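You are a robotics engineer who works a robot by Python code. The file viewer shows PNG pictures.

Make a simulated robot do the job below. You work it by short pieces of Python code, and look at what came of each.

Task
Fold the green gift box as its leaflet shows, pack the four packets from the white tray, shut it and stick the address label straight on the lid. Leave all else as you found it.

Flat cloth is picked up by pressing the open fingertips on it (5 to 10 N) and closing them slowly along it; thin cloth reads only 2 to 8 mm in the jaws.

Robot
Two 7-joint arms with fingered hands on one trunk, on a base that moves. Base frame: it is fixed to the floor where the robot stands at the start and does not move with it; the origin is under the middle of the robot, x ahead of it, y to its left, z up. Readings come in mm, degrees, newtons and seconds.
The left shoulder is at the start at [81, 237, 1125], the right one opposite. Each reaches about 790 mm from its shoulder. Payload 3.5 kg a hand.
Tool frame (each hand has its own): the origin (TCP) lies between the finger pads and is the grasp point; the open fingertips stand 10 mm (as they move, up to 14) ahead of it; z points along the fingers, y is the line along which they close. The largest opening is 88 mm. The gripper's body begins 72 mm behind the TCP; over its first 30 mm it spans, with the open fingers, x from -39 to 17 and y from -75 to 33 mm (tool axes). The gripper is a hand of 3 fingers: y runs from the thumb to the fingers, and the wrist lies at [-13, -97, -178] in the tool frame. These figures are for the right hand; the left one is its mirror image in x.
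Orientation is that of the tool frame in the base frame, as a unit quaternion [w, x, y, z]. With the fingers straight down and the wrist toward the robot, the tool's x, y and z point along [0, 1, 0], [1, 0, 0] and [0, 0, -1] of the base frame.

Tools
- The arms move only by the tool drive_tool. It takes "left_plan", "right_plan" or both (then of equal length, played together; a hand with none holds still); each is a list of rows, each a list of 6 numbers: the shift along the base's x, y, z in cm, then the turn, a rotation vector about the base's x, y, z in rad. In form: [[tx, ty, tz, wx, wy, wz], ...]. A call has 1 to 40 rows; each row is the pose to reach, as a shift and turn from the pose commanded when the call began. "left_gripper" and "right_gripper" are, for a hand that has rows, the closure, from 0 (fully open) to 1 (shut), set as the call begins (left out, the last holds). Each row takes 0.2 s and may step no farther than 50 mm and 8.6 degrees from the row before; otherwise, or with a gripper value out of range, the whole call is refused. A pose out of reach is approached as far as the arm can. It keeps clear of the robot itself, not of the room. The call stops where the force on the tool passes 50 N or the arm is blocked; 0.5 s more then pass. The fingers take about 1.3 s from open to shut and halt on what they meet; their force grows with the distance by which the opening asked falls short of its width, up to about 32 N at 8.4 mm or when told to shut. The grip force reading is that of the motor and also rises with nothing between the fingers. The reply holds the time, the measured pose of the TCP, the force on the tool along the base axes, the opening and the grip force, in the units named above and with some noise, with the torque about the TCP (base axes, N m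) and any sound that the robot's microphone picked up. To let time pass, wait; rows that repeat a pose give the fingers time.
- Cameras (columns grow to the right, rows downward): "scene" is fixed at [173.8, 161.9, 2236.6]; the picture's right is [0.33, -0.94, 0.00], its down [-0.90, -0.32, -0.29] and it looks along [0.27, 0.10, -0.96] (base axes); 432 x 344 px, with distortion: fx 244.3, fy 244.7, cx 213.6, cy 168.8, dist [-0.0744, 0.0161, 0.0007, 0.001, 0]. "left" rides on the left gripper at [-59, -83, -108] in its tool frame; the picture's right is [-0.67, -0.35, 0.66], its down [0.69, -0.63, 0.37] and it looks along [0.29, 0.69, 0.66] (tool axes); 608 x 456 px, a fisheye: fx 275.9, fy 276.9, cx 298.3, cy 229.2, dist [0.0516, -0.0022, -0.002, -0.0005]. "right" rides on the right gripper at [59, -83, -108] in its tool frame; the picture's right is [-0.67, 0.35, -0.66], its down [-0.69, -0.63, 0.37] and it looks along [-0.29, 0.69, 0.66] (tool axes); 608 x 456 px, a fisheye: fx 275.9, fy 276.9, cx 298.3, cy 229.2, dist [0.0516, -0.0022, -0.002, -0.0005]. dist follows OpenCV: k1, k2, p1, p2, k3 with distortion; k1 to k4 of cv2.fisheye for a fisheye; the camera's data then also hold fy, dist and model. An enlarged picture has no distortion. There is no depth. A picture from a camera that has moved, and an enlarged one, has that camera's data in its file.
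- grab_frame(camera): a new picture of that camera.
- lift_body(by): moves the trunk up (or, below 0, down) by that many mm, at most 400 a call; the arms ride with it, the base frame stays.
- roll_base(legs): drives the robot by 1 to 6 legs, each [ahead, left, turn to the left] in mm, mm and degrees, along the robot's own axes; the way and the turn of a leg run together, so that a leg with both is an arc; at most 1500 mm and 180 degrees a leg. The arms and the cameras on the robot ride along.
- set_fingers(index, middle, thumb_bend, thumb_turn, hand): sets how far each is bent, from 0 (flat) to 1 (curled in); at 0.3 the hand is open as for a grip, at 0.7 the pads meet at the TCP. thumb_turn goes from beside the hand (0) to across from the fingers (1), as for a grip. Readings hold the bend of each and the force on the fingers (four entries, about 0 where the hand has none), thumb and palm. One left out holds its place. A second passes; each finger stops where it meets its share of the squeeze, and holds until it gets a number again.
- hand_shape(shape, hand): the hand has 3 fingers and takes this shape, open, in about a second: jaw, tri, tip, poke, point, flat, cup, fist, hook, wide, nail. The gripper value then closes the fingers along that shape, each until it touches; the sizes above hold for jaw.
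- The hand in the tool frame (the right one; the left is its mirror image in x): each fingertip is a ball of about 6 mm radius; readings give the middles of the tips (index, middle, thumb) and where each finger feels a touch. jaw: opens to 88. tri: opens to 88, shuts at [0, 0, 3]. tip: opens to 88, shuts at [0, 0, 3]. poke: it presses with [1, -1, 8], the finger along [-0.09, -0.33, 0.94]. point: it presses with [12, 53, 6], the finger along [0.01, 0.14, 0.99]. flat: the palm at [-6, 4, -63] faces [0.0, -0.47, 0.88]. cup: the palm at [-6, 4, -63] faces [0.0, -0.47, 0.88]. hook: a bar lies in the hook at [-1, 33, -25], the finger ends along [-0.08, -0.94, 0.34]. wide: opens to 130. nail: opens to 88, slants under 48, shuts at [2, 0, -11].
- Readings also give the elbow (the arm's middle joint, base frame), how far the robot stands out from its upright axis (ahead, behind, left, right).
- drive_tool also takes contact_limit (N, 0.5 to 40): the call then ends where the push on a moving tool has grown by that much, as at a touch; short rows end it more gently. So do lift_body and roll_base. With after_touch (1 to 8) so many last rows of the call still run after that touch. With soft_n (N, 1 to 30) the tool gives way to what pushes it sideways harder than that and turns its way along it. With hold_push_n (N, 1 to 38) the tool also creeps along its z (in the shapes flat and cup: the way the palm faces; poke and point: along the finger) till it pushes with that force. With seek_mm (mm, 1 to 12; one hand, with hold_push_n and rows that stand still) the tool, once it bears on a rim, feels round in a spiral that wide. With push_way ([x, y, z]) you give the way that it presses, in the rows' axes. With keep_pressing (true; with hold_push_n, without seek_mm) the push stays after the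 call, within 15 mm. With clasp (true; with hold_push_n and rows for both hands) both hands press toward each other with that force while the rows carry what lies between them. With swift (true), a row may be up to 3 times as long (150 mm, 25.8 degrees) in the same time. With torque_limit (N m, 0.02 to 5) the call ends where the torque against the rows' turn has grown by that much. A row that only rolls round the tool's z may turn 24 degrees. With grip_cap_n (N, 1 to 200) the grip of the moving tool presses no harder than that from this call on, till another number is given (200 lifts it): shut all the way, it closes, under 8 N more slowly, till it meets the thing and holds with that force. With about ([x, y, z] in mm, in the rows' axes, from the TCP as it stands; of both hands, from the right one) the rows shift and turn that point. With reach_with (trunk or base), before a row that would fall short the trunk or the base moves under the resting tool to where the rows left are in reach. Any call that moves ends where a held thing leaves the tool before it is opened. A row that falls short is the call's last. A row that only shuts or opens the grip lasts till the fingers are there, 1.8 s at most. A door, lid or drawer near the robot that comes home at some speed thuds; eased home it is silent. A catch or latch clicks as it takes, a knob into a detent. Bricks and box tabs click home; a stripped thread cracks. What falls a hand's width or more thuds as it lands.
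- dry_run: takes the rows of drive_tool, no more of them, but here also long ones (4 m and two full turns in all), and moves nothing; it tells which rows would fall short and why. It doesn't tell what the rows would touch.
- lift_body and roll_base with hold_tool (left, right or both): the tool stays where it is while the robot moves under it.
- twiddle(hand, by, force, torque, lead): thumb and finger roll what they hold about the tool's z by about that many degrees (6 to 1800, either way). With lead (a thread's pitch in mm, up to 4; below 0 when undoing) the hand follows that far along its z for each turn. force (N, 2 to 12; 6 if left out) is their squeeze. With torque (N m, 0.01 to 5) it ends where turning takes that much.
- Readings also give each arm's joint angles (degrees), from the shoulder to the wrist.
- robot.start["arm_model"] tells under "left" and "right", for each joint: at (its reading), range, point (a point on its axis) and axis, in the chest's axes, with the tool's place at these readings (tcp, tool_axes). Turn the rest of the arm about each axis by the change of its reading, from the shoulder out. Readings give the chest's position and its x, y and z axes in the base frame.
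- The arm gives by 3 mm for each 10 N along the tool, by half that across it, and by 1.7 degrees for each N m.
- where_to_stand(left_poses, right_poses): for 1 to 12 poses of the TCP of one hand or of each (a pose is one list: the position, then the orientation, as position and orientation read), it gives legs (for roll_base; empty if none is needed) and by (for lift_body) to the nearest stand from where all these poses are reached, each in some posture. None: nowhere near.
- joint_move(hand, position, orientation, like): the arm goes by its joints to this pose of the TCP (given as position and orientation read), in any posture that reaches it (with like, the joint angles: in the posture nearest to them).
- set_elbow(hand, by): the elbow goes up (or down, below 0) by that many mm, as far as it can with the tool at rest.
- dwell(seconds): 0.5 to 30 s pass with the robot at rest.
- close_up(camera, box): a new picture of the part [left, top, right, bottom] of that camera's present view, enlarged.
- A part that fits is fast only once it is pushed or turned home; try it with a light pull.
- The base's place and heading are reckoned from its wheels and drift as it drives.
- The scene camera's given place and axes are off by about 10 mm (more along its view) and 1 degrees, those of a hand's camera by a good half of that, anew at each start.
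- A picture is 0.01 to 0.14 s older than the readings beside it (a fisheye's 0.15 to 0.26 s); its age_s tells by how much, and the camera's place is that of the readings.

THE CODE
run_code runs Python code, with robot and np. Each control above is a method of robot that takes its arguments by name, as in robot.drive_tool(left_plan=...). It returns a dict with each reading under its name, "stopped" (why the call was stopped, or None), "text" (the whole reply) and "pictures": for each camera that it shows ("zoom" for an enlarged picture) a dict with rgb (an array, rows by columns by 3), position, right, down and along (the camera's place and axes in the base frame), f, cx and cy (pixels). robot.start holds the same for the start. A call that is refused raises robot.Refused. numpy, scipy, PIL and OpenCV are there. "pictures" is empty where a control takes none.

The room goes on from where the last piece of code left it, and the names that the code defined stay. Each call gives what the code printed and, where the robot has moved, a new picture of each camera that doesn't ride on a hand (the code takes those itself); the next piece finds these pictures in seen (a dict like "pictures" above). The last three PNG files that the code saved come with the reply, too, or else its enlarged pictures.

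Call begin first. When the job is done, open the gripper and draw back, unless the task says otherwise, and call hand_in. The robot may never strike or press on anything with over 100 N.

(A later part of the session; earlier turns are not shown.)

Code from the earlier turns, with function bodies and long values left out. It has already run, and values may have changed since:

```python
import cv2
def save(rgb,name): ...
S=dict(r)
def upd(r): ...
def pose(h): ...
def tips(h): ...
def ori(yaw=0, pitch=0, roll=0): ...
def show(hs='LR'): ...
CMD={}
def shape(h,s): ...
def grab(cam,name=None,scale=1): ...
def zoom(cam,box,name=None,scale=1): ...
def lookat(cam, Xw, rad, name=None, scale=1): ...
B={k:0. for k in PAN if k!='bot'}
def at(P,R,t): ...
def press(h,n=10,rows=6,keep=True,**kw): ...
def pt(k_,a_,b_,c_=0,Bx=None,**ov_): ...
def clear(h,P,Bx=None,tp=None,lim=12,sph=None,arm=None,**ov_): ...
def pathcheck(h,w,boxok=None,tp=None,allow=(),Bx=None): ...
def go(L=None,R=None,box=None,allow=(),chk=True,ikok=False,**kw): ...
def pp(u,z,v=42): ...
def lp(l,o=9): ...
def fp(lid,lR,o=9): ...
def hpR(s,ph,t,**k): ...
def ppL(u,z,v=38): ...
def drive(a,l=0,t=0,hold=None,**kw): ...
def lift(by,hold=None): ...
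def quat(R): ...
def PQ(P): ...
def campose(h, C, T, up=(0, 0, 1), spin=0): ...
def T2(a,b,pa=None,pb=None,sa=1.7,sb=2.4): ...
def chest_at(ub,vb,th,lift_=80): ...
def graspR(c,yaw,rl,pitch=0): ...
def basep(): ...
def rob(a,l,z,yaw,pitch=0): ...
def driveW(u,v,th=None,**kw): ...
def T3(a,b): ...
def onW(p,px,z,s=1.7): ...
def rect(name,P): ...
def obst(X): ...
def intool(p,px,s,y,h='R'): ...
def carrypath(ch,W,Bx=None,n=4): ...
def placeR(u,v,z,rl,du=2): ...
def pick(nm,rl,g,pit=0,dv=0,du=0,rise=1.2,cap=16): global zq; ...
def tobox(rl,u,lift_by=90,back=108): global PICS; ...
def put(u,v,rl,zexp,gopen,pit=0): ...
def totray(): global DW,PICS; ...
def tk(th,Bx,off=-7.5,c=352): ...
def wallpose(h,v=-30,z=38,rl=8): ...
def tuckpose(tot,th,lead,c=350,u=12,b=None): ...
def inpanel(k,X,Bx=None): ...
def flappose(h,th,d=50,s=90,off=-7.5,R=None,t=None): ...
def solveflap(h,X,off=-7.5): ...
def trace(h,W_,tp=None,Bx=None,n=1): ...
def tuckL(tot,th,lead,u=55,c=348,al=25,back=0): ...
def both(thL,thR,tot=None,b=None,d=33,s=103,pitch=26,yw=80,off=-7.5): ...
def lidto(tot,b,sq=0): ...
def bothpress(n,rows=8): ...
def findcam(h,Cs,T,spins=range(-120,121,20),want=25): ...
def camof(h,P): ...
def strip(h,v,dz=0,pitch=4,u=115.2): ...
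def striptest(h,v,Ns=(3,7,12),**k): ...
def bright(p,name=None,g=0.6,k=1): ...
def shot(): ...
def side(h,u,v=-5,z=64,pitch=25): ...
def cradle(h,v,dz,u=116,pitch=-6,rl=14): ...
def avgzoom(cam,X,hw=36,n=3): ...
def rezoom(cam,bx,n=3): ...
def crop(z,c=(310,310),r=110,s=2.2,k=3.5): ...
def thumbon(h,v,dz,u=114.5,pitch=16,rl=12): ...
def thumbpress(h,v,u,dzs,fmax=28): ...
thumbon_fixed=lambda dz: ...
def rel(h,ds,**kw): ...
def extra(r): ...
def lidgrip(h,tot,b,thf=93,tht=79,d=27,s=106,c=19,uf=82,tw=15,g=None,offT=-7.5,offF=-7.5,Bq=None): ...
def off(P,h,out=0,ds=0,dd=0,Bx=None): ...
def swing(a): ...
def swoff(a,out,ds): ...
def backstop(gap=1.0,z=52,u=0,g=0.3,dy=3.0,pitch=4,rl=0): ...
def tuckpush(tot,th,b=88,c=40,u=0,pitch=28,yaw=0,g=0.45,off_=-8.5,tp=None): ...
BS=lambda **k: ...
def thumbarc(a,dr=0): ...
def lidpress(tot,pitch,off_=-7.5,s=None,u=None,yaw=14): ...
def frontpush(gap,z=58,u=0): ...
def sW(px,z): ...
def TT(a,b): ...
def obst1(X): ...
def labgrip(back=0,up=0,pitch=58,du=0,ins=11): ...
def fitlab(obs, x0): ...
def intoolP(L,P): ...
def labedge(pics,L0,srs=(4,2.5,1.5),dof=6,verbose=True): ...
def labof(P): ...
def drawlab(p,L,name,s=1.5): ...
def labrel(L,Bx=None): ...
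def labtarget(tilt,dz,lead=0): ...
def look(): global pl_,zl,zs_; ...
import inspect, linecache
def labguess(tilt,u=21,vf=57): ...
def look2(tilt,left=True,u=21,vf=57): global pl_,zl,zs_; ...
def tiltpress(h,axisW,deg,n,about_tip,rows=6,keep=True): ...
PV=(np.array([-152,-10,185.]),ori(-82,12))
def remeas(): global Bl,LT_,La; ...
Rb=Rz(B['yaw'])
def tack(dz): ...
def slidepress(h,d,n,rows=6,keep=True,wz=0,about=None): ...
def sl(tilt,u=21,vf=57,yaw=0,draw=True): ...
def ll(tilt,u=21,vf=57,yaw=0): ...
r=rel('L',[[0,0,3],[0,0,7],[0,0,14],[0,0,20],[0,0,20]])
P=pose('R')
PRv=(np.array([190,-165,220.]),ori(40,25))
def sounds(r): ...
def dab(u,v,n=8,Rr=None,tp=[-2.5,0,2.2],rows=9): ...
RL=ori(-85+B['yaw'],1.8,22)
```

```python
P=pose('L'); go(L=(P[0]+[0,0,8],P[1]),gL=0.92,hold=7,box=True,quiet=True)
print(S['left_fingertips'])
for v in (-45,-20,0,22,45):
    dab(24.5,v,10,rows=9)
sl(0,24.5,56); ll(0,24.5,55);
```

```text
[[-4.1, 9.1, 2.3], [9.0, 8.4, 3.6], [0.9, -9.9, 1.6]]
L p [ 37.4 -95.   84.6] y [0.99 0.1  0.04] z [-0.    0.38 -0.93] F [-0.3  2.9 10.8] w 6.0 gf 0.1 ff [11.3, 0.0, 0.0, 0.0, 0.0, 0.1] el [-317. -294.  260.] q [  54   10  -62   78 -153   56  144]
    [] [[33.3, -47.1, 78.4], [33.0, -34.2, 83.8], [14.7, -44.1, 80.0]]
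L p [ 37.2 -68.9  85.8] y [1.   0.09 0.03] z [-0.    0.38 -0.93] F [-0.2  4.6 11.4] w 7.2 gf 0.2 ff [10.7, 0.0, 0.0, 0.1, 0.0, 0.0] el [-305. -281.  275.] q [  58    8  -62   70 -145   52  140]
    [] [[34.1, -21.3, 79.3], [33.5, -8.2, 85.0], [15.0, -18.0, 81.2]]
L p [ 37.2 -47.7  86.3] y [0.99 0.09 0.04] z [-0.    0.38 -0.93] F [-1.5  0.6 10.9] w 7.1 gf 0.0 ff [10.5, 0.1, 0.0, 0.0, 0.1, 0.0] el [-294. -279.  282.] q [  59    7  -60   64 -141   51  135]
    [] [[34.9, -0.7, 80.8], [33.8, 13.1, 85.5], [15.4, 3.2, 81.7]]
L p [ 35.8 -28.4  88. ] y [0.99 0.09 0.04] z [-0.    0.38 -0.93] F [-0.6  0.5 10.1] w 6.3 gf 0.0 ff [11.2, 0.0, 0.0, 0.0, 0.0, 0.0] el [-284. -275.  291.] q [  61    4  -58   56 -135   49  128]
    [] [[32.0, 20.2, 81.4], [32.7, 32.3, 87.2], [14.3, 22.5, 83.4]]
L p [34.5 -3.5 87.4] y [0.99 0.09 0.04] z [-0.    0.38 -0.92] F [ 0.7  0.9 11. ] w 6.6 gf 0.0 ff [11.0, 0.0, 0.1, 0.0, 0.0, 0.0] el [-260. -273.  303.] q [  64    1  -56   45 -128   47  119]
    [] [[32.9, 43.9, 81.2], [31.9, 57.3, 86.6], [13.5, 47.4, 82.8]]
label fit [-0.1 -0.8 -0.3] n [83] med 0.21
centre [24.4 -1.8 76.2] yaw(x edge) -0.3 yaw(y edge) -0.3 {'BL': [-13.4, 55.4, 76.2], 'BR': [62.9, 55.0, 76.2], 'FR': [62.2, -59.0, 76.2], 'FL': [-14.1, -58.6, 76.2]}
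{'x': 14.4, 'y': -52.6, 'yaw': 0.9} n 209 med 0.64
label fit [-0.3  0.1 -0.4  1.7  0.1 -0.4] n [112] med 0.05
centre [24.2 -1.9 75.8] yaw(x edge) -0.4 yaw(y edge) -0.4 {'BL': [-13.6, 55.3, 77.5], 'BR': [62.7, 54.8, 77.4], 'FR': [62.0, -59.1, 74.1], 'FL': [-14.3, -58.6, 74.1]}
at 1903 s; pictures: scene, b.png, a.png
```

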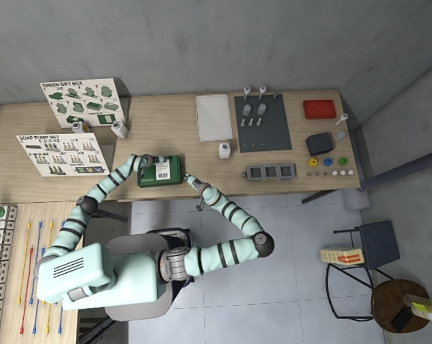

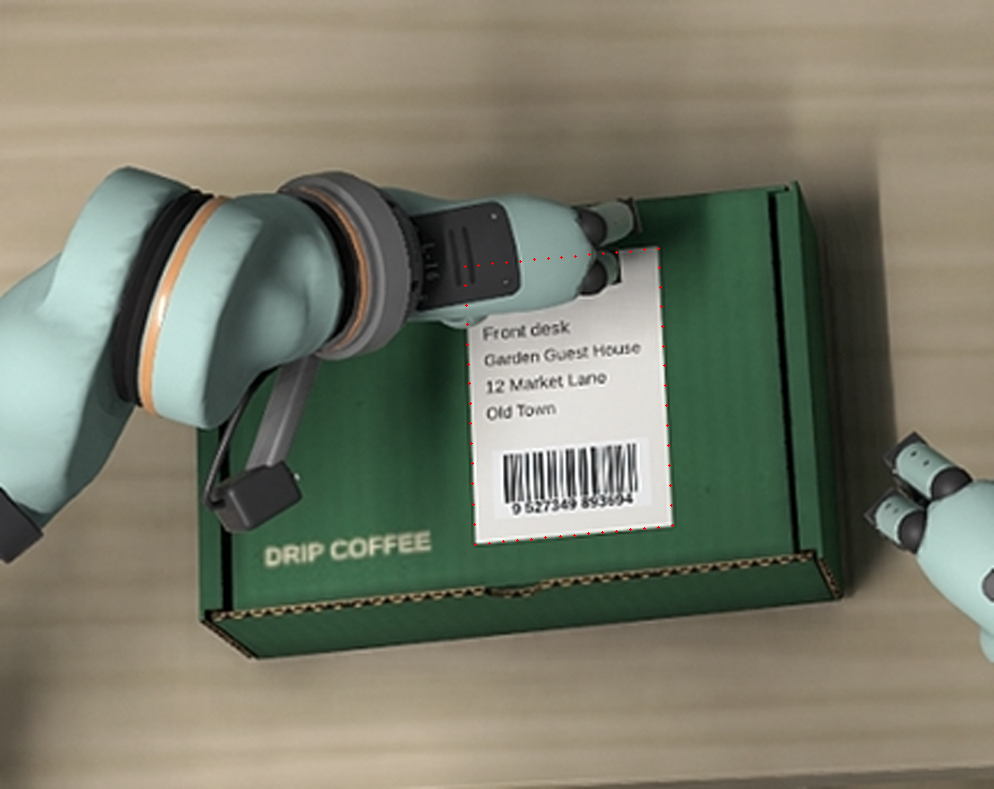

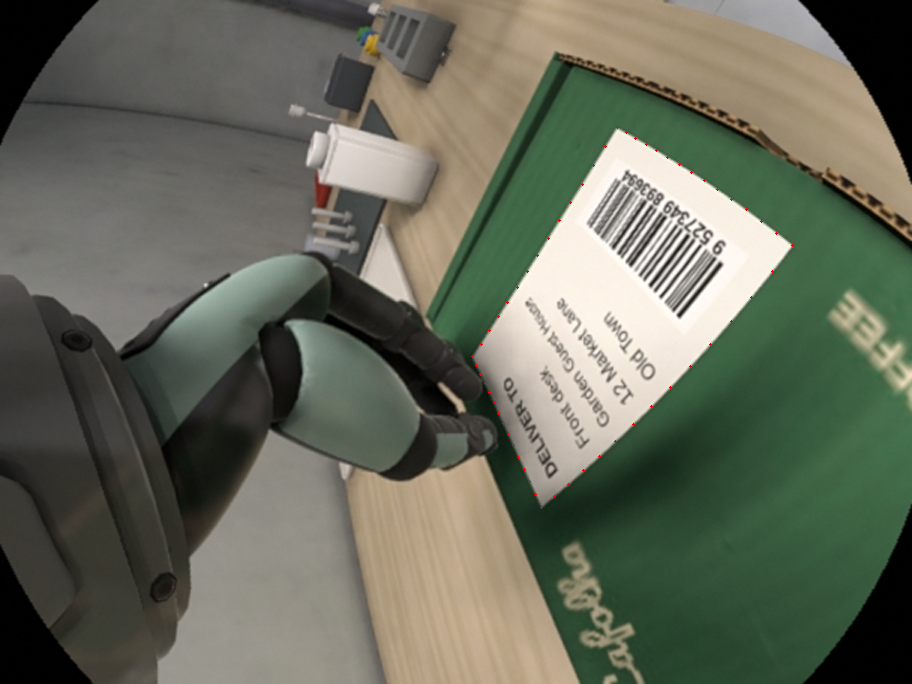

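```python
Pd=lambda dz: at(pt('bot',24.5,10,74.7+6.5+dz),RL,[-2.5,0,2.2])
go(L=[Pd(16),Pd(3)],step=8,hold=2,box=True,quiet=True)
r=press('L',2,7,True,push_way=[0,0,-1])
for i in range(2):
    r=slidepress('L',[-4,0,0],2,6,keep=True); print([l for l in r['text'].split('\n') if 'left_mean' in l or 'left_finger forces' in l], np.array(inpanel('bot',tips('L')[0])).round(1))
rel('L',[[0,0,3],[0,0,8],[0,0,14],[0,0,18]])
P=pose('L'); go(L=[(P[0]+[-20,0,40],P[1]),(np.array([-70,-10,175.]),P[1]),PV],gL=0.3,step=20,dstep=6,hold=3,box=True)
look2(0,u=24.4,vf=55.3)
```

```text
L p [ 37.9 -38.3  85.4] y [1.   0.09 0.03] z [-0.01  0.37 -0.93] F [0.2 1.7 2.6] w 6.8 gf 0.1 ff [3.3, 0.0, 0.1, 0.0, 0.0, 0.0] el [-286. -278.  288.] q [  60    6  -59   60 -138   50  131]
L p [ 34.5 -38.   86.3] y [1.   0.09 0.03] z [-0.01  0.37 -0.93] F [1.5 0.3 2.9] w 6.4 gf 0.1 ff [2.8, 0.1, 0.0, 0.0, 0.1, 0.1] el [-293. -277.  287.] q [  60    6  -59   61 -138   51  131]
['left_mean force: [0.3, -0.83, 2.58]', 'left_finger forces: [2.8, 0.1, 0.0, 0.0, 0.1, 0.1]'] [32.8 11.1 80.5]
L p [ 29.3 -37.7  86.6] y [1.   0.09 0.03] z [-0.01  0.37 -0.93] F [-0.  -0.3  1.9] w 6.2 gf 0.0 ff [2.6, 0.0, 0.0, 0.1, 0.1, 0.0] el [-298. -278.  283.] q [  60    7  -59   62 -138   51  131]
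['left_mean force: [-0.09, -0.01, 0.82]', 'left_finger forces: [2.6, 0.0, 0.0, 0.1, 0.1, 0.0]'] [26.  10.4 79.9]
L p [-151.7   -8.7  186.1] y [0.97 0.14 0.21] z [ 0.21  0.03 -0.98] F [-0.5 -0.7  0.5] w 62.5 gf 0.0 ff [0.1, 0.0, 0.1, 0.1, 0.1, 0.1] el [-421. -272.  326.] q [  60   31  -44   65 -102   76  102]
{'x': 10.7, 'y': -54.0, 'yaw': 1.0} n 466 med 0.59
label fit [-3.9 -2.  -1.7] n [111] med 0.39
centre [21.5 -0.8 76.2] yaw(x edge) -1.6 yaw(y edge) -1.6 {'BL': [-15.0, 57.2, 76.2], 'BR': [61.3, 55.1, 76.2], 'FR': [58.1, -58.9, 76.2], 'FL': [-18.2, -56.8, 76.2]}
{'x': 12.0, 'y': -51.2, 'yaw': 3.1} n 527 med 0.73
label fit [-0.1  0.6 -0.3] n [112] med 0.3
centre [24.3 -1.1 76.2] yaw(x edge) -0.3 yaw(y edge) -0.3 {'BL': [-13.5, 56.1, 76.2], 'BR': [62.8, 55.7, 76.2], 'FR': [62.2, -58.3, 76.2], 'FL': [-14.1, -57.9, 76.2]}
at 1915 s; pictures: scene, a.png, b.png
```

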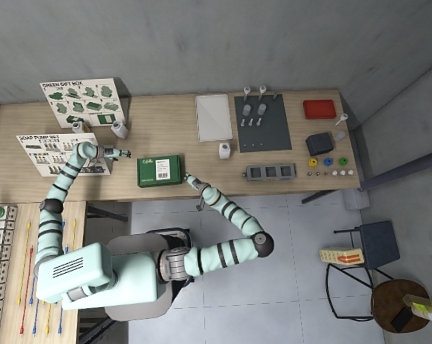

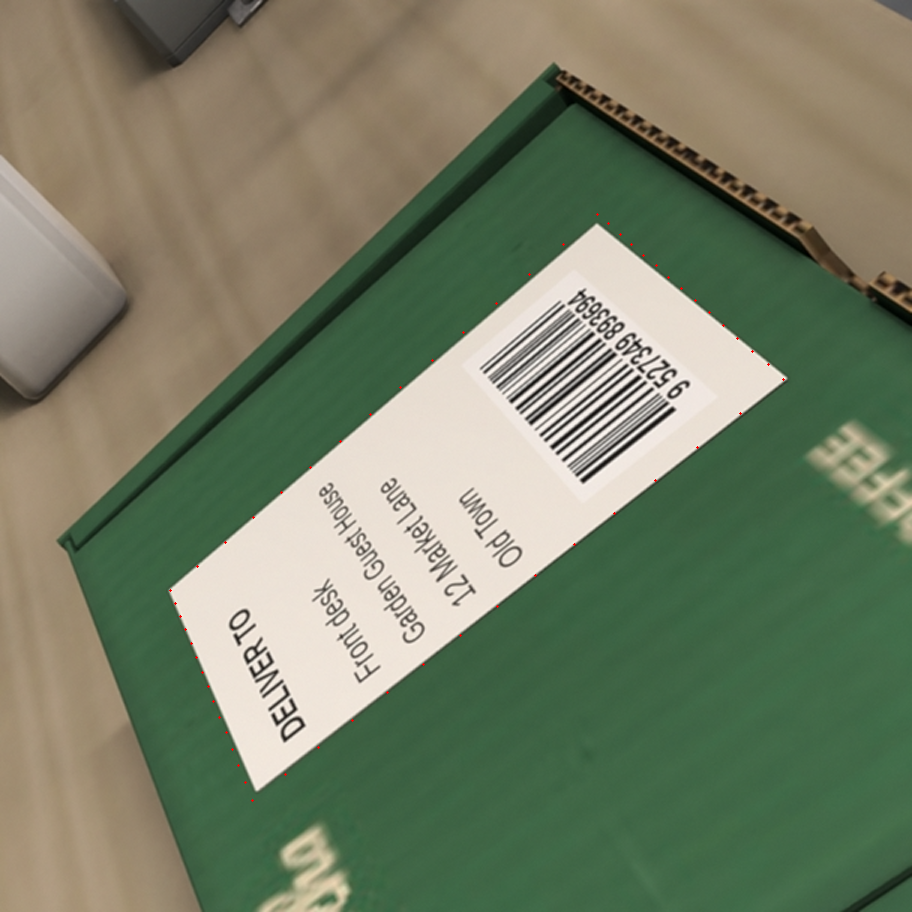

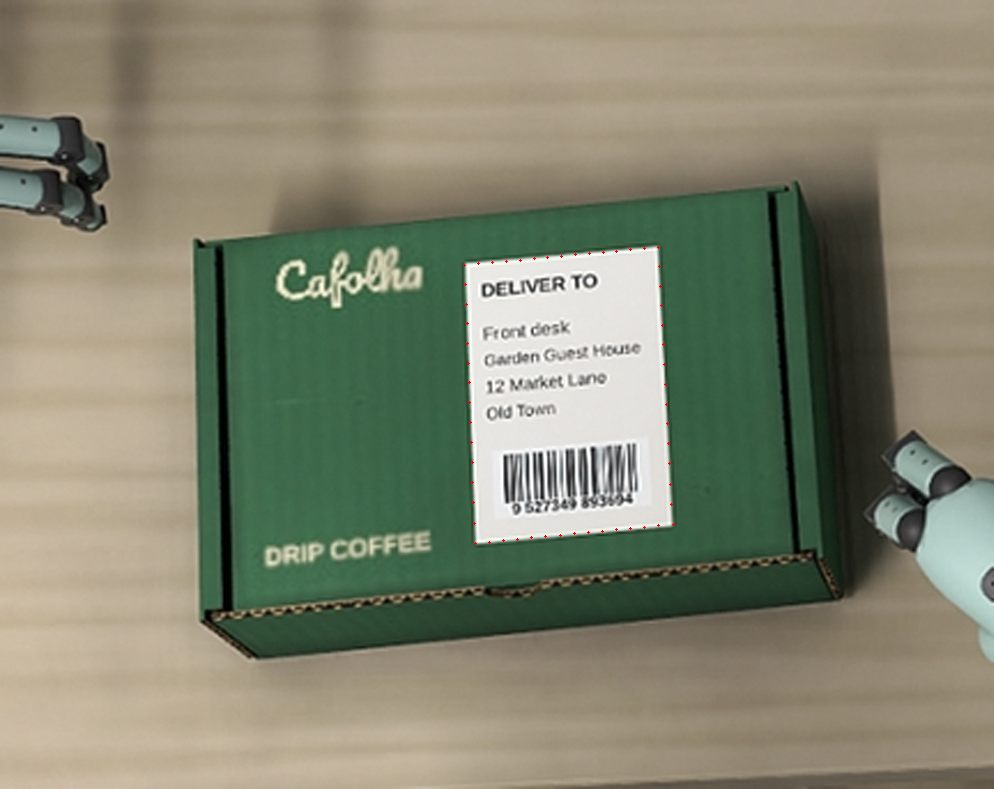

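```python
shape('L','poke'); print(S['left_fingertips'])
tp=np.array(S['left_fingertips'])[0]
for p in (35,45,55):
    Rr=ori(-80,p,10); Pp=at(pt('bot',24.5,5,74.7+7),Rr,tp)
    print(p,pathcheck('L',[(Pp[0]+[0,0,50],Rr),Pp],True))
```

```text
[[-1.7, 5.5, 3.9], [8.1, -1.4, -37.1], [-9.7, 2.4, -32.0]]
35 ({}, np.float64(0.0018517882985453098), {'lid:ixT': 1, 'lid:ix': 14})
45 ({}, np.float64(0.002944786466201977), {'sL:cam': -6, 'f:cam': -5, 'tL:cam': -5, 'iL:cam': -5, 'eFL:cam': -2, 'lid:cam': -1, 'lid:ixT': 1, 'lL:cam': 2, 'tuck:cam': 2, 'lid:th': 12, 'lid:ix': 14, 'lid:thb': 14})
55 ({}, np.float64(0.8907722191049211), {'sL:cam': -19, 'tL:cam': -8, 'iL:cam': -14, 'f:cam': -16, 'eFL:cam': -17, 'lid:cam': -3, 'lL:cam': -3, 'tuck:cam': -3, 'tL:flange': -7, 'iL:flange': -7, 'sL:flange': -6, 'lid:flange': -3, 'lL:flange': -3, 'lid:ixT': 1, 'lid:th': 3, 'lid:thb': 4, 'eFL:flange': 6, 'sL:wrist': 7, 'tL:wrist': 7, 'iL:wrist': 11, 'eBL:flange': 12, 'lid:ix': 13})
at 1916 s; pictures: scene
```

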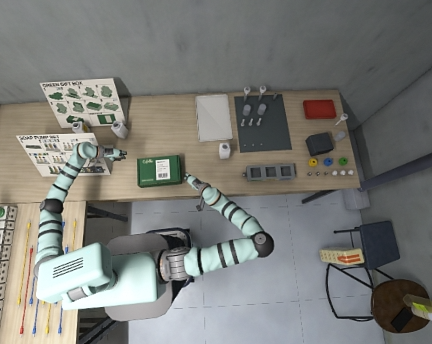

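```python
for yaw,p,ro in ((-80,38,0),(-80,40,-5),(-70,40,-5),(-70,42,-10)):
    Rr=ori(yaw,p,ro); Pp=at(pt('bot',24.5,5,74.7+7),Rr,tp)
    print(yaw,p,ro,pathcheck('L',[(Pp[0]+[0,0,50],Rr),Pp],True), clear('L',Pp,lim=30))
```

```text
-80 38 0 ({}, np.float64(0.0027157999236772368), {'lid:ixT': 1, 'lid:ix': 15}) {'lid:ixT': 1, 'lid:ix': 15, 'lid:th': 18, 'lid:thb': 22, 'tL:cam': 22, 'iL:cam': 22, 'sL:cam': 23, 'f:cam': 24, 'lid:mid': 24, 'lid:midT': 24, 'lid:cam': 25, 'eFL:cam': 26, 'lL:cam': 26, 'tuck:cam': 26, 'lid:thT': 28}
-80 40 -5 ({}, np.float64(0.003994691069507816), {'lid:ixT': 1, 'lid:ix': 15}) {'lid:ixT': 1, 'lid:ix': 15, 'lid:th': 16, 'lid:thb': 20, 'lid:mid': 22, 'lid:midT': 22, 'sL:cam': 22, 'tL:cam': 22, 'iL:cam': 22, 'f:cam': 24, 'tL:flange': 24, 'iL:flange': 24, 'lid:cam': 25, 'sL:flange': 25, 'eFL:cam': 26, 'lid:flange': 26, 'lL:cam': 26, 'lL:flange': 26, 'tuck:cam': 26, 'lid:thT': 27}
-70 40 -5 ({}, np.float64(0.002091202799651836), {'lid:ixT': 1, 'lid:ix': 15}) {'lid:ixT': 1, 'lid:ix': 15, 'lid:th': 16, 'lid:thb': 20, 'lid:mid': 22, 'lid:midT': 22, 'tL:flange': 24, 'iL:flange': 24, 'lid:flange': 26, 'lL:flange': 26, 'sL:flange': 26, 'lid:thT': 27, 'f:cam': 29}
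-70 42 -10 ({}, np.float64(0.0023247681167529476), {'lid:ixT': 1, 'lid:ix': 14, 'lid:th': 15}) {'lid:ixT': 1, 'lid:ix': 14, 'lid:th': 15, 'lid:thb': 18, 'tL:flange': 18, 'iL:flange': 18, 'lid:flange': 20, 'lid:mid': 20, 'lid:midT': 20, 'lL:flange': 20, 'sL:flange': 20, 'eFL:flange': 26, 'lid:thT': 27, 'f:cam': 28, 'lid:cam': 29, 'tuck:cam': 29, 'sL:cam': 29, 'tL:cam': 29, 'iL:cam': 29, 'sL:wrist': 30, 'tL:wrist': 30}
at 1916 s; pictures: none, as the robot has not moved
```

```python
Rr=ori(-70,40,-5); Pd=lambda dz: at(pt('bot',20,5,74.7+6+dz),Rr,tp)
go(L=[Pd(70),Pd(16)],step=18,dstep=6,hold=1,quiet=True); go(L=Pd(4),step=4,hold=2,box=True,quiet=True)
r=press('L',2,8,True,push_way=[0,0,-1]); print(r['left_touch'],r['left_fingertips'])
for i in range(3):
    r=slidepress('L',[3,0,0],2,6,keep=True); print([l for l in r['text'].split('\n') if 'left_mean' in l or 'left_finger forces' in l], np.array(inpanel('bot',tips('L')[0])).round(1))
sl(0,24.4,55.5)
rel('L',[[0,0,3],[0,0,8],[0,0,14],[0,0,22],[0,0,30]])
P=pose('L'); go(L=[(P[0]+[-20,0,40],P[1]),PV],step=20,dstep=6,hold=3)
shape('L','jaw')
look2(0,left=False,u=24.4,vf=55.3); ll(0,24.4,55.3);
```

```text
L p [ 22.8 -46.1  81.4] y [0.7  0.31 0.64] z [ 0.62  0.16 -0.76] F [0. 0. 0.] w 0.0 gf 0.1 ff [0.8, 0.1, 0.0, 0.0, 0.0, 0.0] el [-303. -337.  214.] q [ 40   2 -32  53 -91  44  89]
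[[-1.2, -3.5, 6.4], None, None] [[-2.3, 0.0, 2.4], [8.4, -2.9, -39.3], [-4.8, -2.5, -35.3]]
L p [ 25.4 -45.4  79.8] y [0.7  0.31 0.64] z [ 0.62  0.16 -0.76] F [-1.1 -0.9  1.7] w 0.0 gf 0.0 ff [1.9, 0.1, 0.0, 0.0, 0.0, 0.1] el [-301. -338.  215.] q [ 41   2 -32  52 -90  44  89]
['left_mean force: [-0.49, 0.71, 1.56]', 'left_finger forces: [1.9, 0.1, 0.0, 0.0, 0.0, 0.1]'] [17.   4.  77.3]
L p [ 28.7 -45.1  80.7] y [0.7  0.31 0.64] z [ 0.63  0.16 -0.76] F [-0.4  0.8  1.1] w 0.0 gf 0.0 ff [2.1, 0.0, 0.1, 0.0, 0.0, 0.0] el [-301. -337.  212.] q [ 41   2 -32  52 -90  44  89]
['left_mean force: [-0.5, 0.55, 1.58]', 'left_finger forces: [2.1, 0.0, 0.1, 0.0, 0.0, 0.0]'] [20.2  4.2 78.2]
L p [ 32.1 -45.   80.4] y [0.7  0.31 0.64] z [ 0.63  0.16 -0.76] F [ 0.  -0.2  1.2] w 0.0 gf 0.0 ff [0.8, 0.0, 0.0, 0.1, 0.1, 0.0] el [-296. -336.  217.] q [ 41   1 -32  52 -90  44  89]
['left_mean force: [-0.5, 0.92, 2.09]', 'left_finger forces: [0.8, 0.0, 0.0, 0.1, 0.1, 0.0]'] [23.6  4.3 77.9]
label fit [-0.1  0.2 -0.3] n [100] med 0.34
centre [24.4 -1.3 76.2] yaw(x edge) -0.3 yaw(y edge) -0.3 {'BL': [-13.5, 55.9, 76.2], 'BR': [62.8, 55.5, 76.2], 'FR': [62.2, -58.5, 76.2], 'FL': [-14.1, -58.1, 76.2]}
L p [-151.8  -10.5  185.7] y [0.97 0.13 0.21] z [ 0.21  0.03 -0.98] F [-0.2  0.2  0. ] w 0.0 gf 0.0 ff [0.1, 0.0, 0.0, 0.1, 0.0, 0.1] el [-427. -270.  335.] q [ 61  33 -47  65 -99  74 103]
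{'x': 12.1, 'y': -51.2, 'yaw': 3.1} n 526 med 0.73
label fit [-0.2  0.6 -0.3] n [112] med 0.3
centre [24.2 -1.  76.2] yaw(x edge) -0.3 yaw(y edge) -0.3 {'BL': [-13.7, 56.1, 76.2], 'BR': [62.6, 55.8, 76.2], 'FR': [62.1, -58.2, 76.2], 'FL': [-14.2, -57.9, 76.2]}
{'x': 10.4, 'y': -53.8, 'yaw': 1.0} n 469 med 0.63
label fit [-1.2 -2.  -1.5  1.9 -0.3 -0.2] n [112] med 0.09
centre [23.2 -3.7 74.7] yaw(x edge) -0.3 yaw(y edge) -0.2 {'BL': [-14.7, 53.4, 76.4], 'BR': [61.6, 53.1, 76.8], 'FR': [61.1, -60.8, 73.1], 'FL': [-15.2, -60.5, 72.7]}
at 1935 s; pictures: scene, b.png, a.png
```

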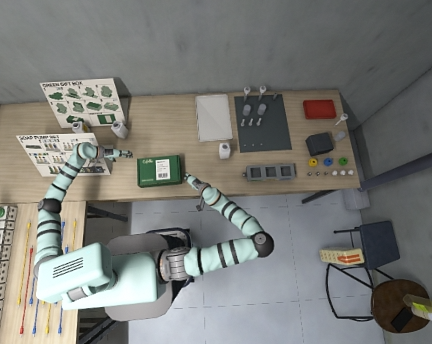

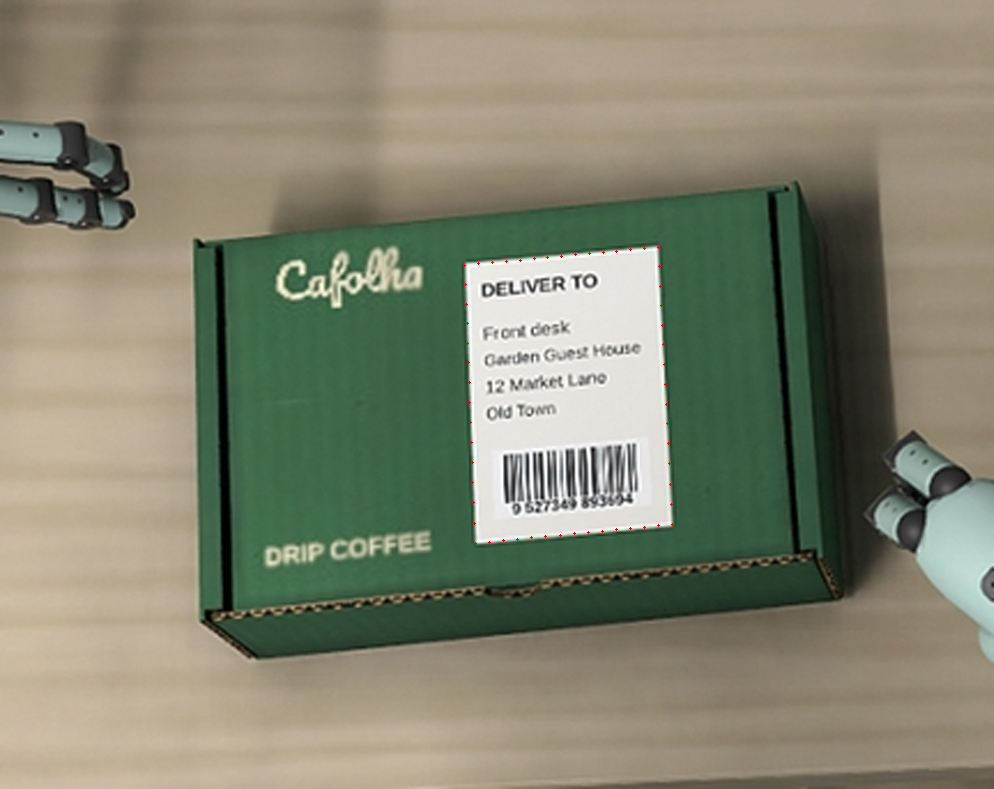

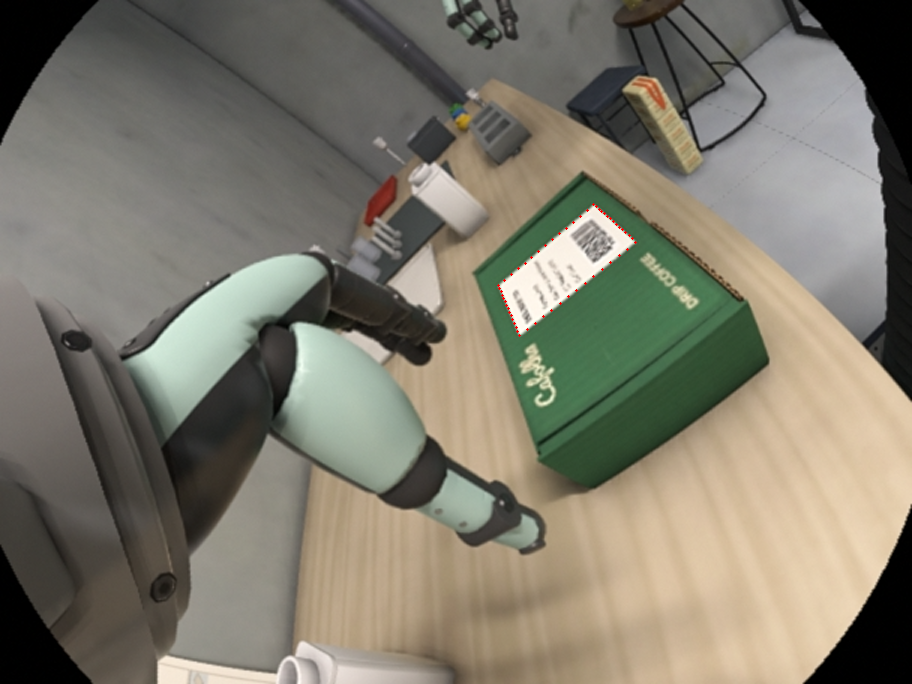

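```python
p0=robot.start['pictures']['scene']['rgb']; ps=[grab('scene')['rgb'].astype(float) for _ in range(4)]; p1=np.mean(ps,0).astype(np.uint8)
crop=lambda a:cv2.resize(a[70:215,0:375],None,fx=3.2,fy=3.2,interpolation=cv2.INTER_CUBIC)
d=np.clip(np.abs(p1.astype(float)*p0.mean()/p1.mean()-p0)*3,0,255).astype(np.uint8)
save(np.vstack([crop(p0),crop(p1),crop(d)]),'a.png')
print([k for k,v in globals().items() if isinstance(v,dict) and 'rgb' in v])
import os; print(sorted(os.listdir('.'))[:100])
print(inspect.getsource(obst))
```

```text
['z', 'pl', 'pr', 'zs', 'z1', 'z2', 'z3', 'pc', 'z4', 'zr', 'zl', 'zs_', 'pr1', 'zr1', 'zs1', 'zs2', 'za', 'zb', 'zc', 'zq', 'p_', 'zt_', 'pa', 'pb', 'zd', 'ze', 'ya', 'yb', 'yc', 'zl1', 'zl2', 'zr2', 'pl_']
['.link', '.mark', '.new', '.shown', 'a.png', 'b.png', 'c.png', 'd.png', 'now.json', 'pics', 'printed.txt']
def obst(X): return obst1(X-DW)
at 1935 s; pictures: a.png
```

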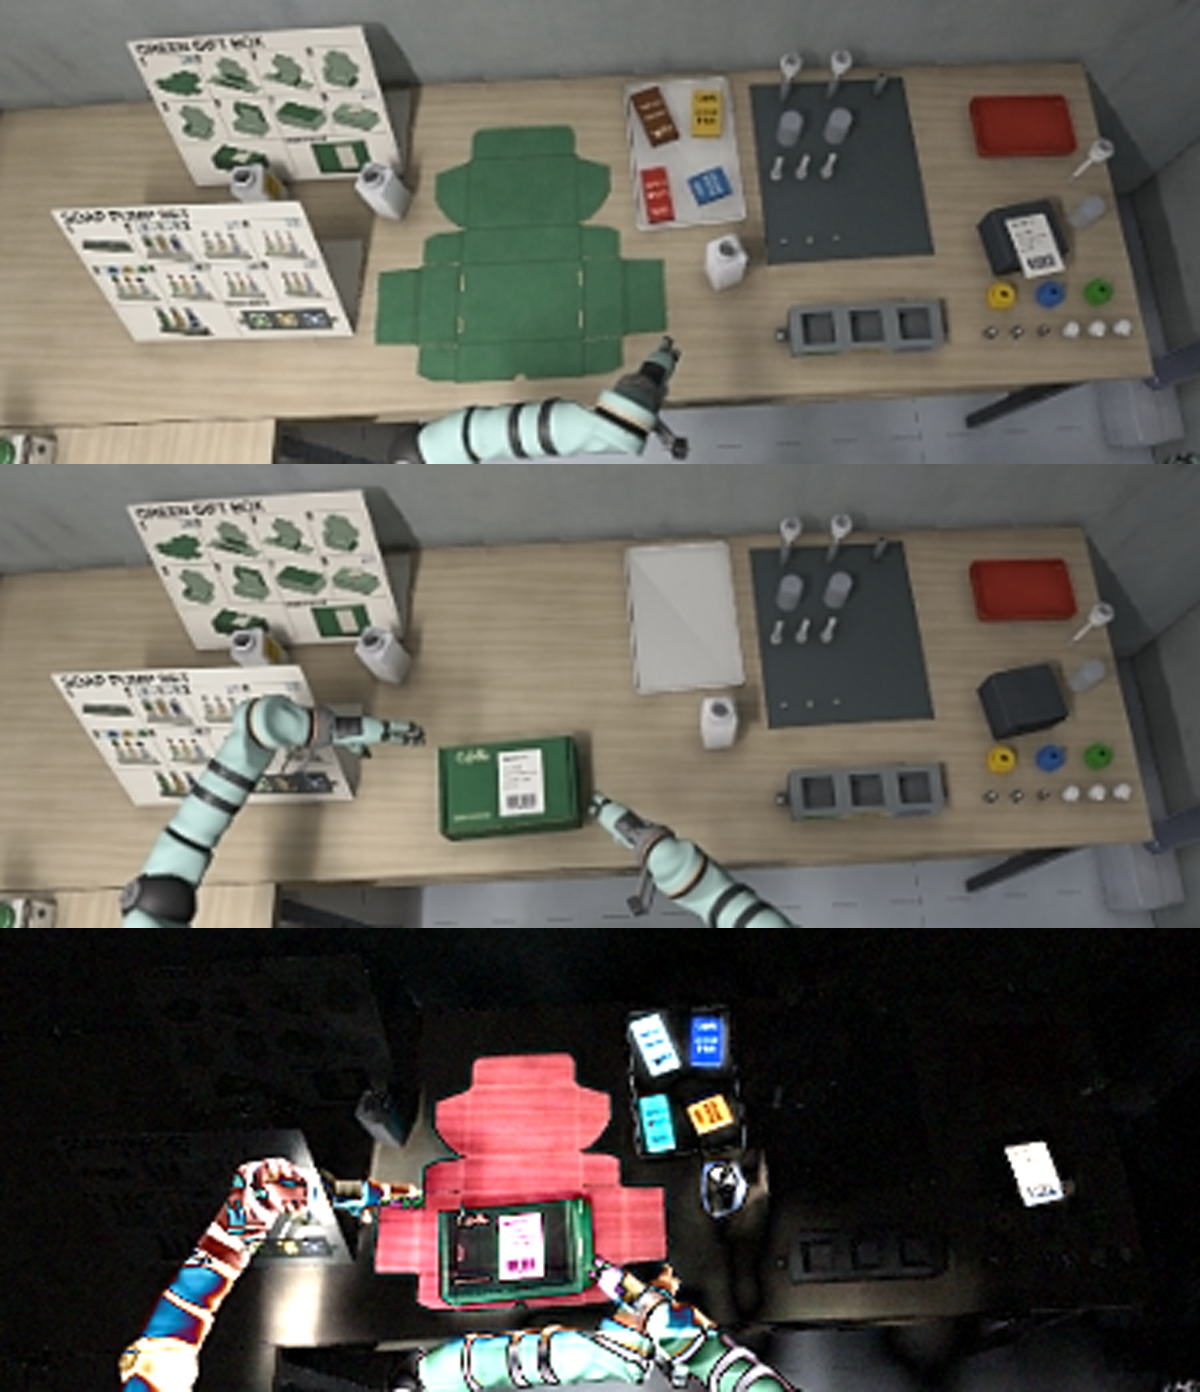

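```python
import re
hits=[]
for n in range(1,300):
    L_=linecache.getlines(f'code{n}')
    s=''.join(L_)
    if re.search(r'bottle|bot[A-Z0-9_]|BOT',s): hits.append(n)
print(hits)
box_=[207,132,243,168]
a=cv2.resize(p0[132:168,207:243],(540,540),interpolation=cv2.INTER_CUBIC); b=cv2.resize(p1[132:168,207:243],(540,540),interpolation=cv2.INTER_CUBIC)
z=zoom('scene',box_); c=cv2.resize(z['rgb'],(540,540),interpolation=cv2.INTER_CUBIC)
save(np.hstack([a,b,c]),'a.png')
for k in ['z1','z2','z3','z4','pl','pr','pc','zs1','zs2','pr1','zr1']:
    v=globals()[k]; print(k,v['rgb'].shape,np.round(v['position']),round(v['f']))
```

```text
[39, 53, 63, 138]
z1 (608, 608, 3) [ 375.  357. 1101.] 1449
z2 (608, 608, 3) [ 206.  735. 1066.] 1618
z3 (343, 432, 3) [ 178.  157. 2236.] 605
z4 (343, 432, 3) [ 178.  157. 2236.] 1671
pl (456, 608, 3) [ 651.  -68. 1056.] 276
pr (608, 608, 3) [289. 521. 899.] 568
pc (343, 432, 3) [ 186.  151. 2235.] 1277
zs1 (343, 432, 3) [ 186.  151. 2235.] 1163
zs2 (343, 432, 3) [ 186.  151. 2235.] 1163
pr1 (456, 608, 3) [ 475.  323. 1196.] 276
zr1 (608, 608, 3) [ 644. -387. 1103.] 889
at 1935 s; pictures: a.png
```

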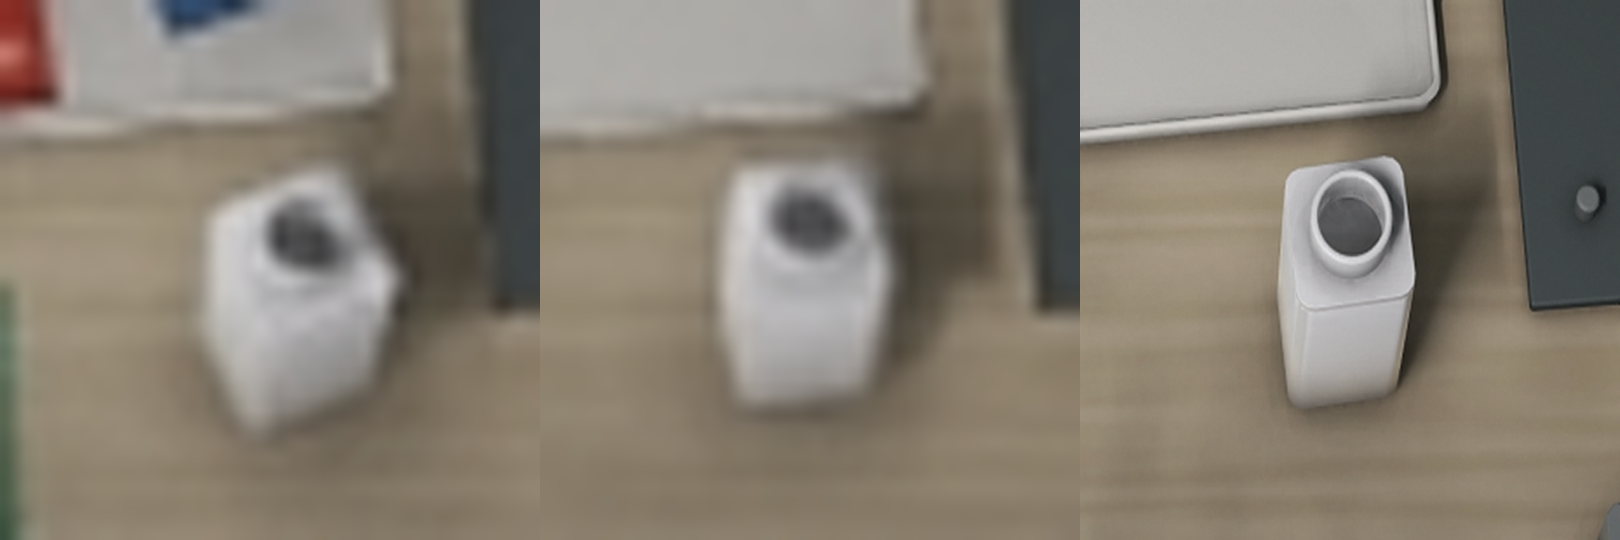

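```python
PLp=rob(350,230,300,-35,20); PRp=rob(350,-290,300,35,20)
print(PLp[0],PRp[0],pathcheck('L',[(pose('L')[0]+[0,-10,70],pose('L')[1]),PLp],None),pathcheck('R',PRp,None))
go(L=[(pose('L')[0]+[0,-10,70],pose('L')[1]),PLp],gL=0.0,step=25,dstep=6,hold=2)
go(R=PRp,gR=0.0,step=25,dstep=6,hold=6,grip_cap_n=200)
r=upd(robot.dwell(seconds=15)); print(sounds(r)); show('LR')
cen=np.array([B['x'],B['y'],45])
lookat('left',cen,150,'a.png',1.5); lookat('right',cen,150,'c.png',1.5)
look2(0,left=False,u=24.4,vf=55.3)
```

```text
[-327.24 -219.48  300.  ] [ 192.49 -202.69  300.  ] ({}, np.float64(5.329910346202585), {}) ({}, np.float64(0.027768148273721264), {})
  > left hand out of reach, approached as far as the arm can: row 14 (row 14: joint 4, 7 at its end (1 is at the shoulder); short by 8.0 mm and 2.0 degrees)
L p [-324.5 -213.6  296.5] y [0.53 0.77 0.34] z [ 0.2   0.28 -0.94] F [-0.2  0.3 -0.6] w 85.5 gf 0.1 ff [0.0, 0.0, 0.0, 0.1, 0.1, 0.0] el [-591. -517.  292.] q [   4   61    9  144 -134   76  173]
Traceback (most recent call last):
  File "code308", line 3, in <module>
    go(L=[(pose('L')[0]+[0,-10,70],pose('L')[1]),PLp],gL=0.0,step=25,dstep=6,hold=2)
    ~~^^^^^^^^^^^^^^^^^^^^^^^^^^^^^^^^^^^^^^^^^^^^^^^^^^^^^^^^^^^^^^^^^^^^^^^^^^^^^^
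  File "code60", line 11, in go
    if 'out of reach' in r['text'] and not ikok: raise Unsafe('out of reach')
                                                 ^^^^^^^^^^^^^^^^^^^^^^^^^^^^
Unsafe: out of reach
at 1938 s; pictures: scene
```

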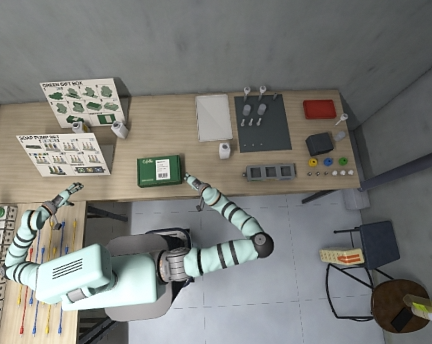

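```python
go(R=PRp,gR=0.0,step=25,dstep=6,hold=6,grip_cap_n=200,ikok=True)
r=upd(robot.dwell(seconds=15)); print(sounds(r)); show('LR'); print([l for l in r['text'].split('\n') if 'stops' in l])
cen=np.array([B['x'],B['y'],45])
lookat('left',cen,150,'a.png',1.5); lookat('right',cen,150,'c.png',1.5)
look2(0,left=False,u=24.4,vf=55.3)
```

```text
R p [ 190.1 -201.2  297.9] y [-0.56  0.75  0.35] z [-0.21  0.28 -0.94] F [-0.5  0.8  0. ] w 82.2 gf 0.1 ff [0.0, 0.0, 0.1, 0.1, 0.0, 0.1] el [ 417. -522.  585.] q [ 29 123 -47 141 -35  -1 135]
[]
L p [-324.5 -213.8  296.5] y [0.53 0.77 0.34] z [ 0.2   0.28 -0.94] F [-0.2 -0.7 -0.1] w 85.5 gf 0.2 ff [0.0, 0.0, 0.0, 0.1, 0.0, 0.0] el [-596. -516.  294.] q [   4   61    9  144 -134   76  173]
R p [ 190.  -201.3  297.9] y [-0.56  0.75  0.35] z [-0.21  0.28 -0.94] F [0.7 0.1 0.2] w 82.2 gf 0.0 ff [0.0, 0.0, 0.0, 0.0, 0.0, 0.0] el [ 417. -522.  585.] q [ 29 123 -47 141 -35  -1 135]
['stops so far: 1, the hardest at 52 N']
{'x': 11.9, 'y': -51.1, 'yaw': 3.1} n 521 med 0.73
label fit [-0.   0.5 -0.3] n [112] med 0.3
centre [24.4 -1.2 76.2] yaw(x edge) -0.3 yaw(y edge) -0.3 {'BL': [-13.4, 56.0, 76.2], 'BR': [62.9, 55.6, 76.2], 'FR': [62.3, -58.4, 76.2], 'FL': [-14.0, -58.0, 76.2]}
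at 1955 s; pictures: scene, a.png, c.png, b.png
```

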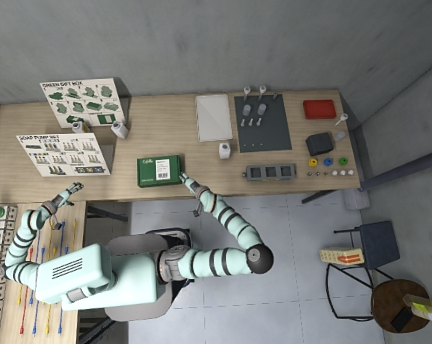

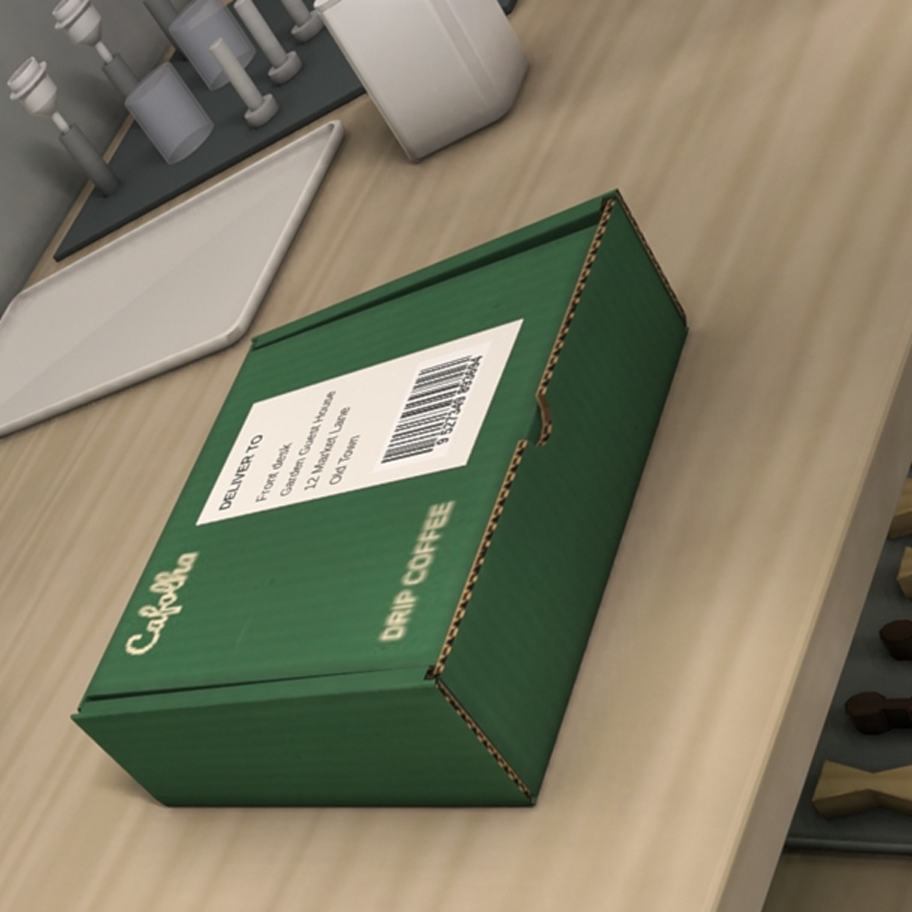

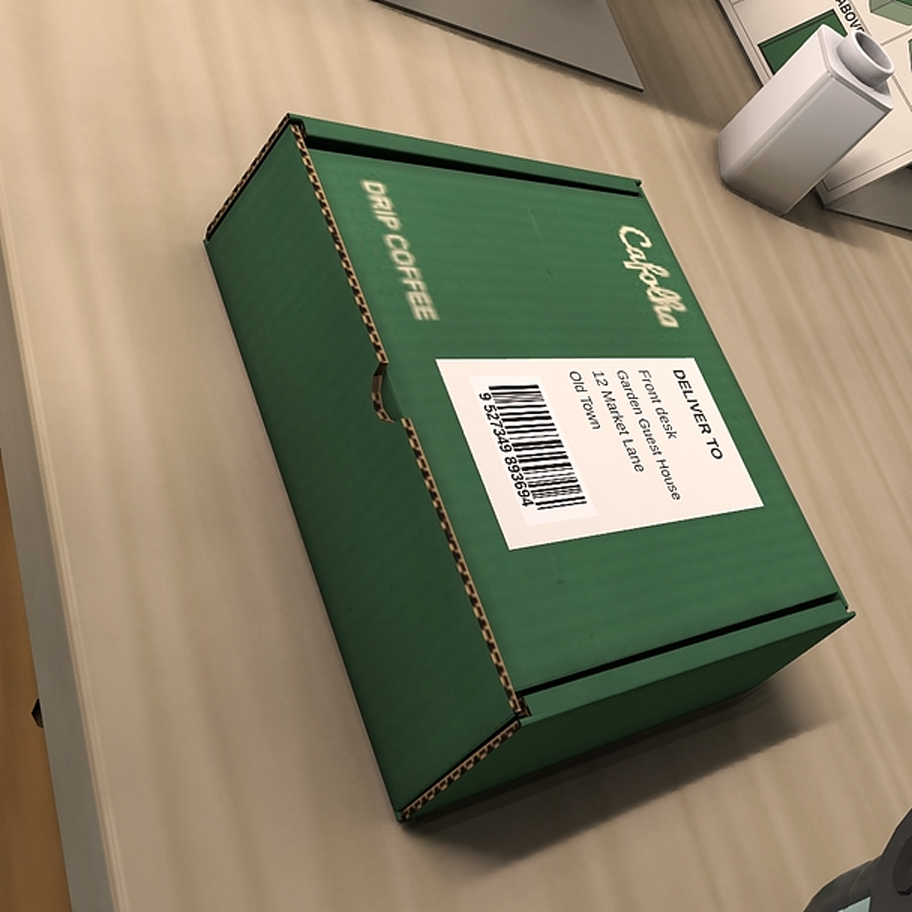

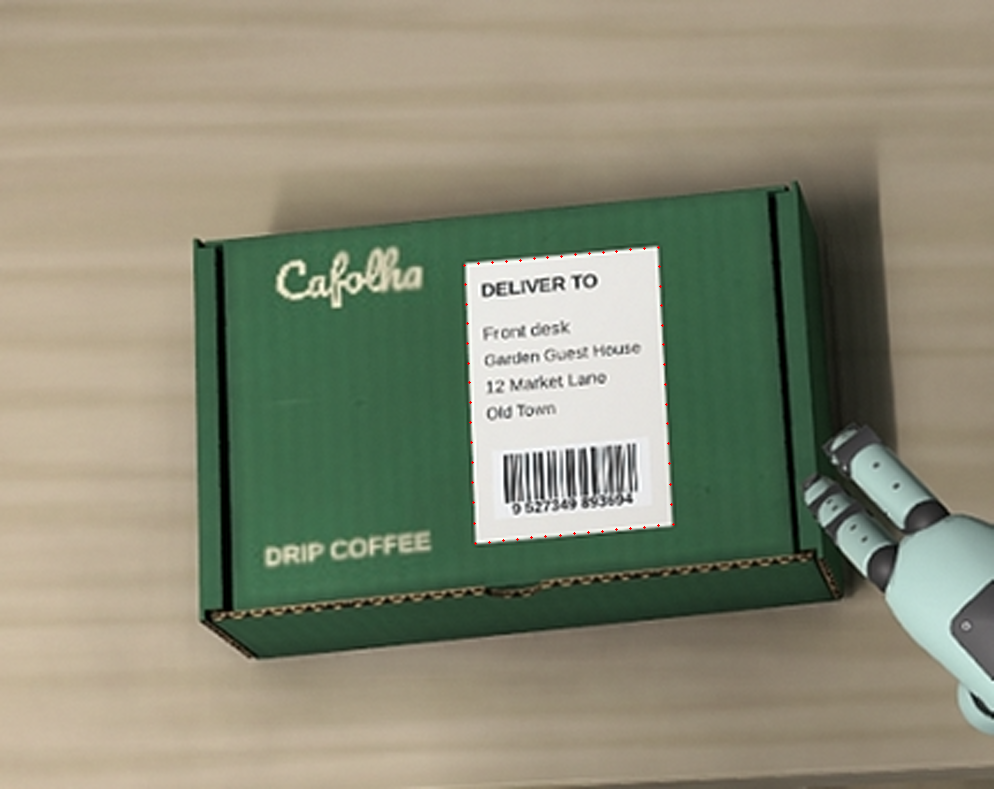

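Request:
hand_in()

```text
Handed in.
```

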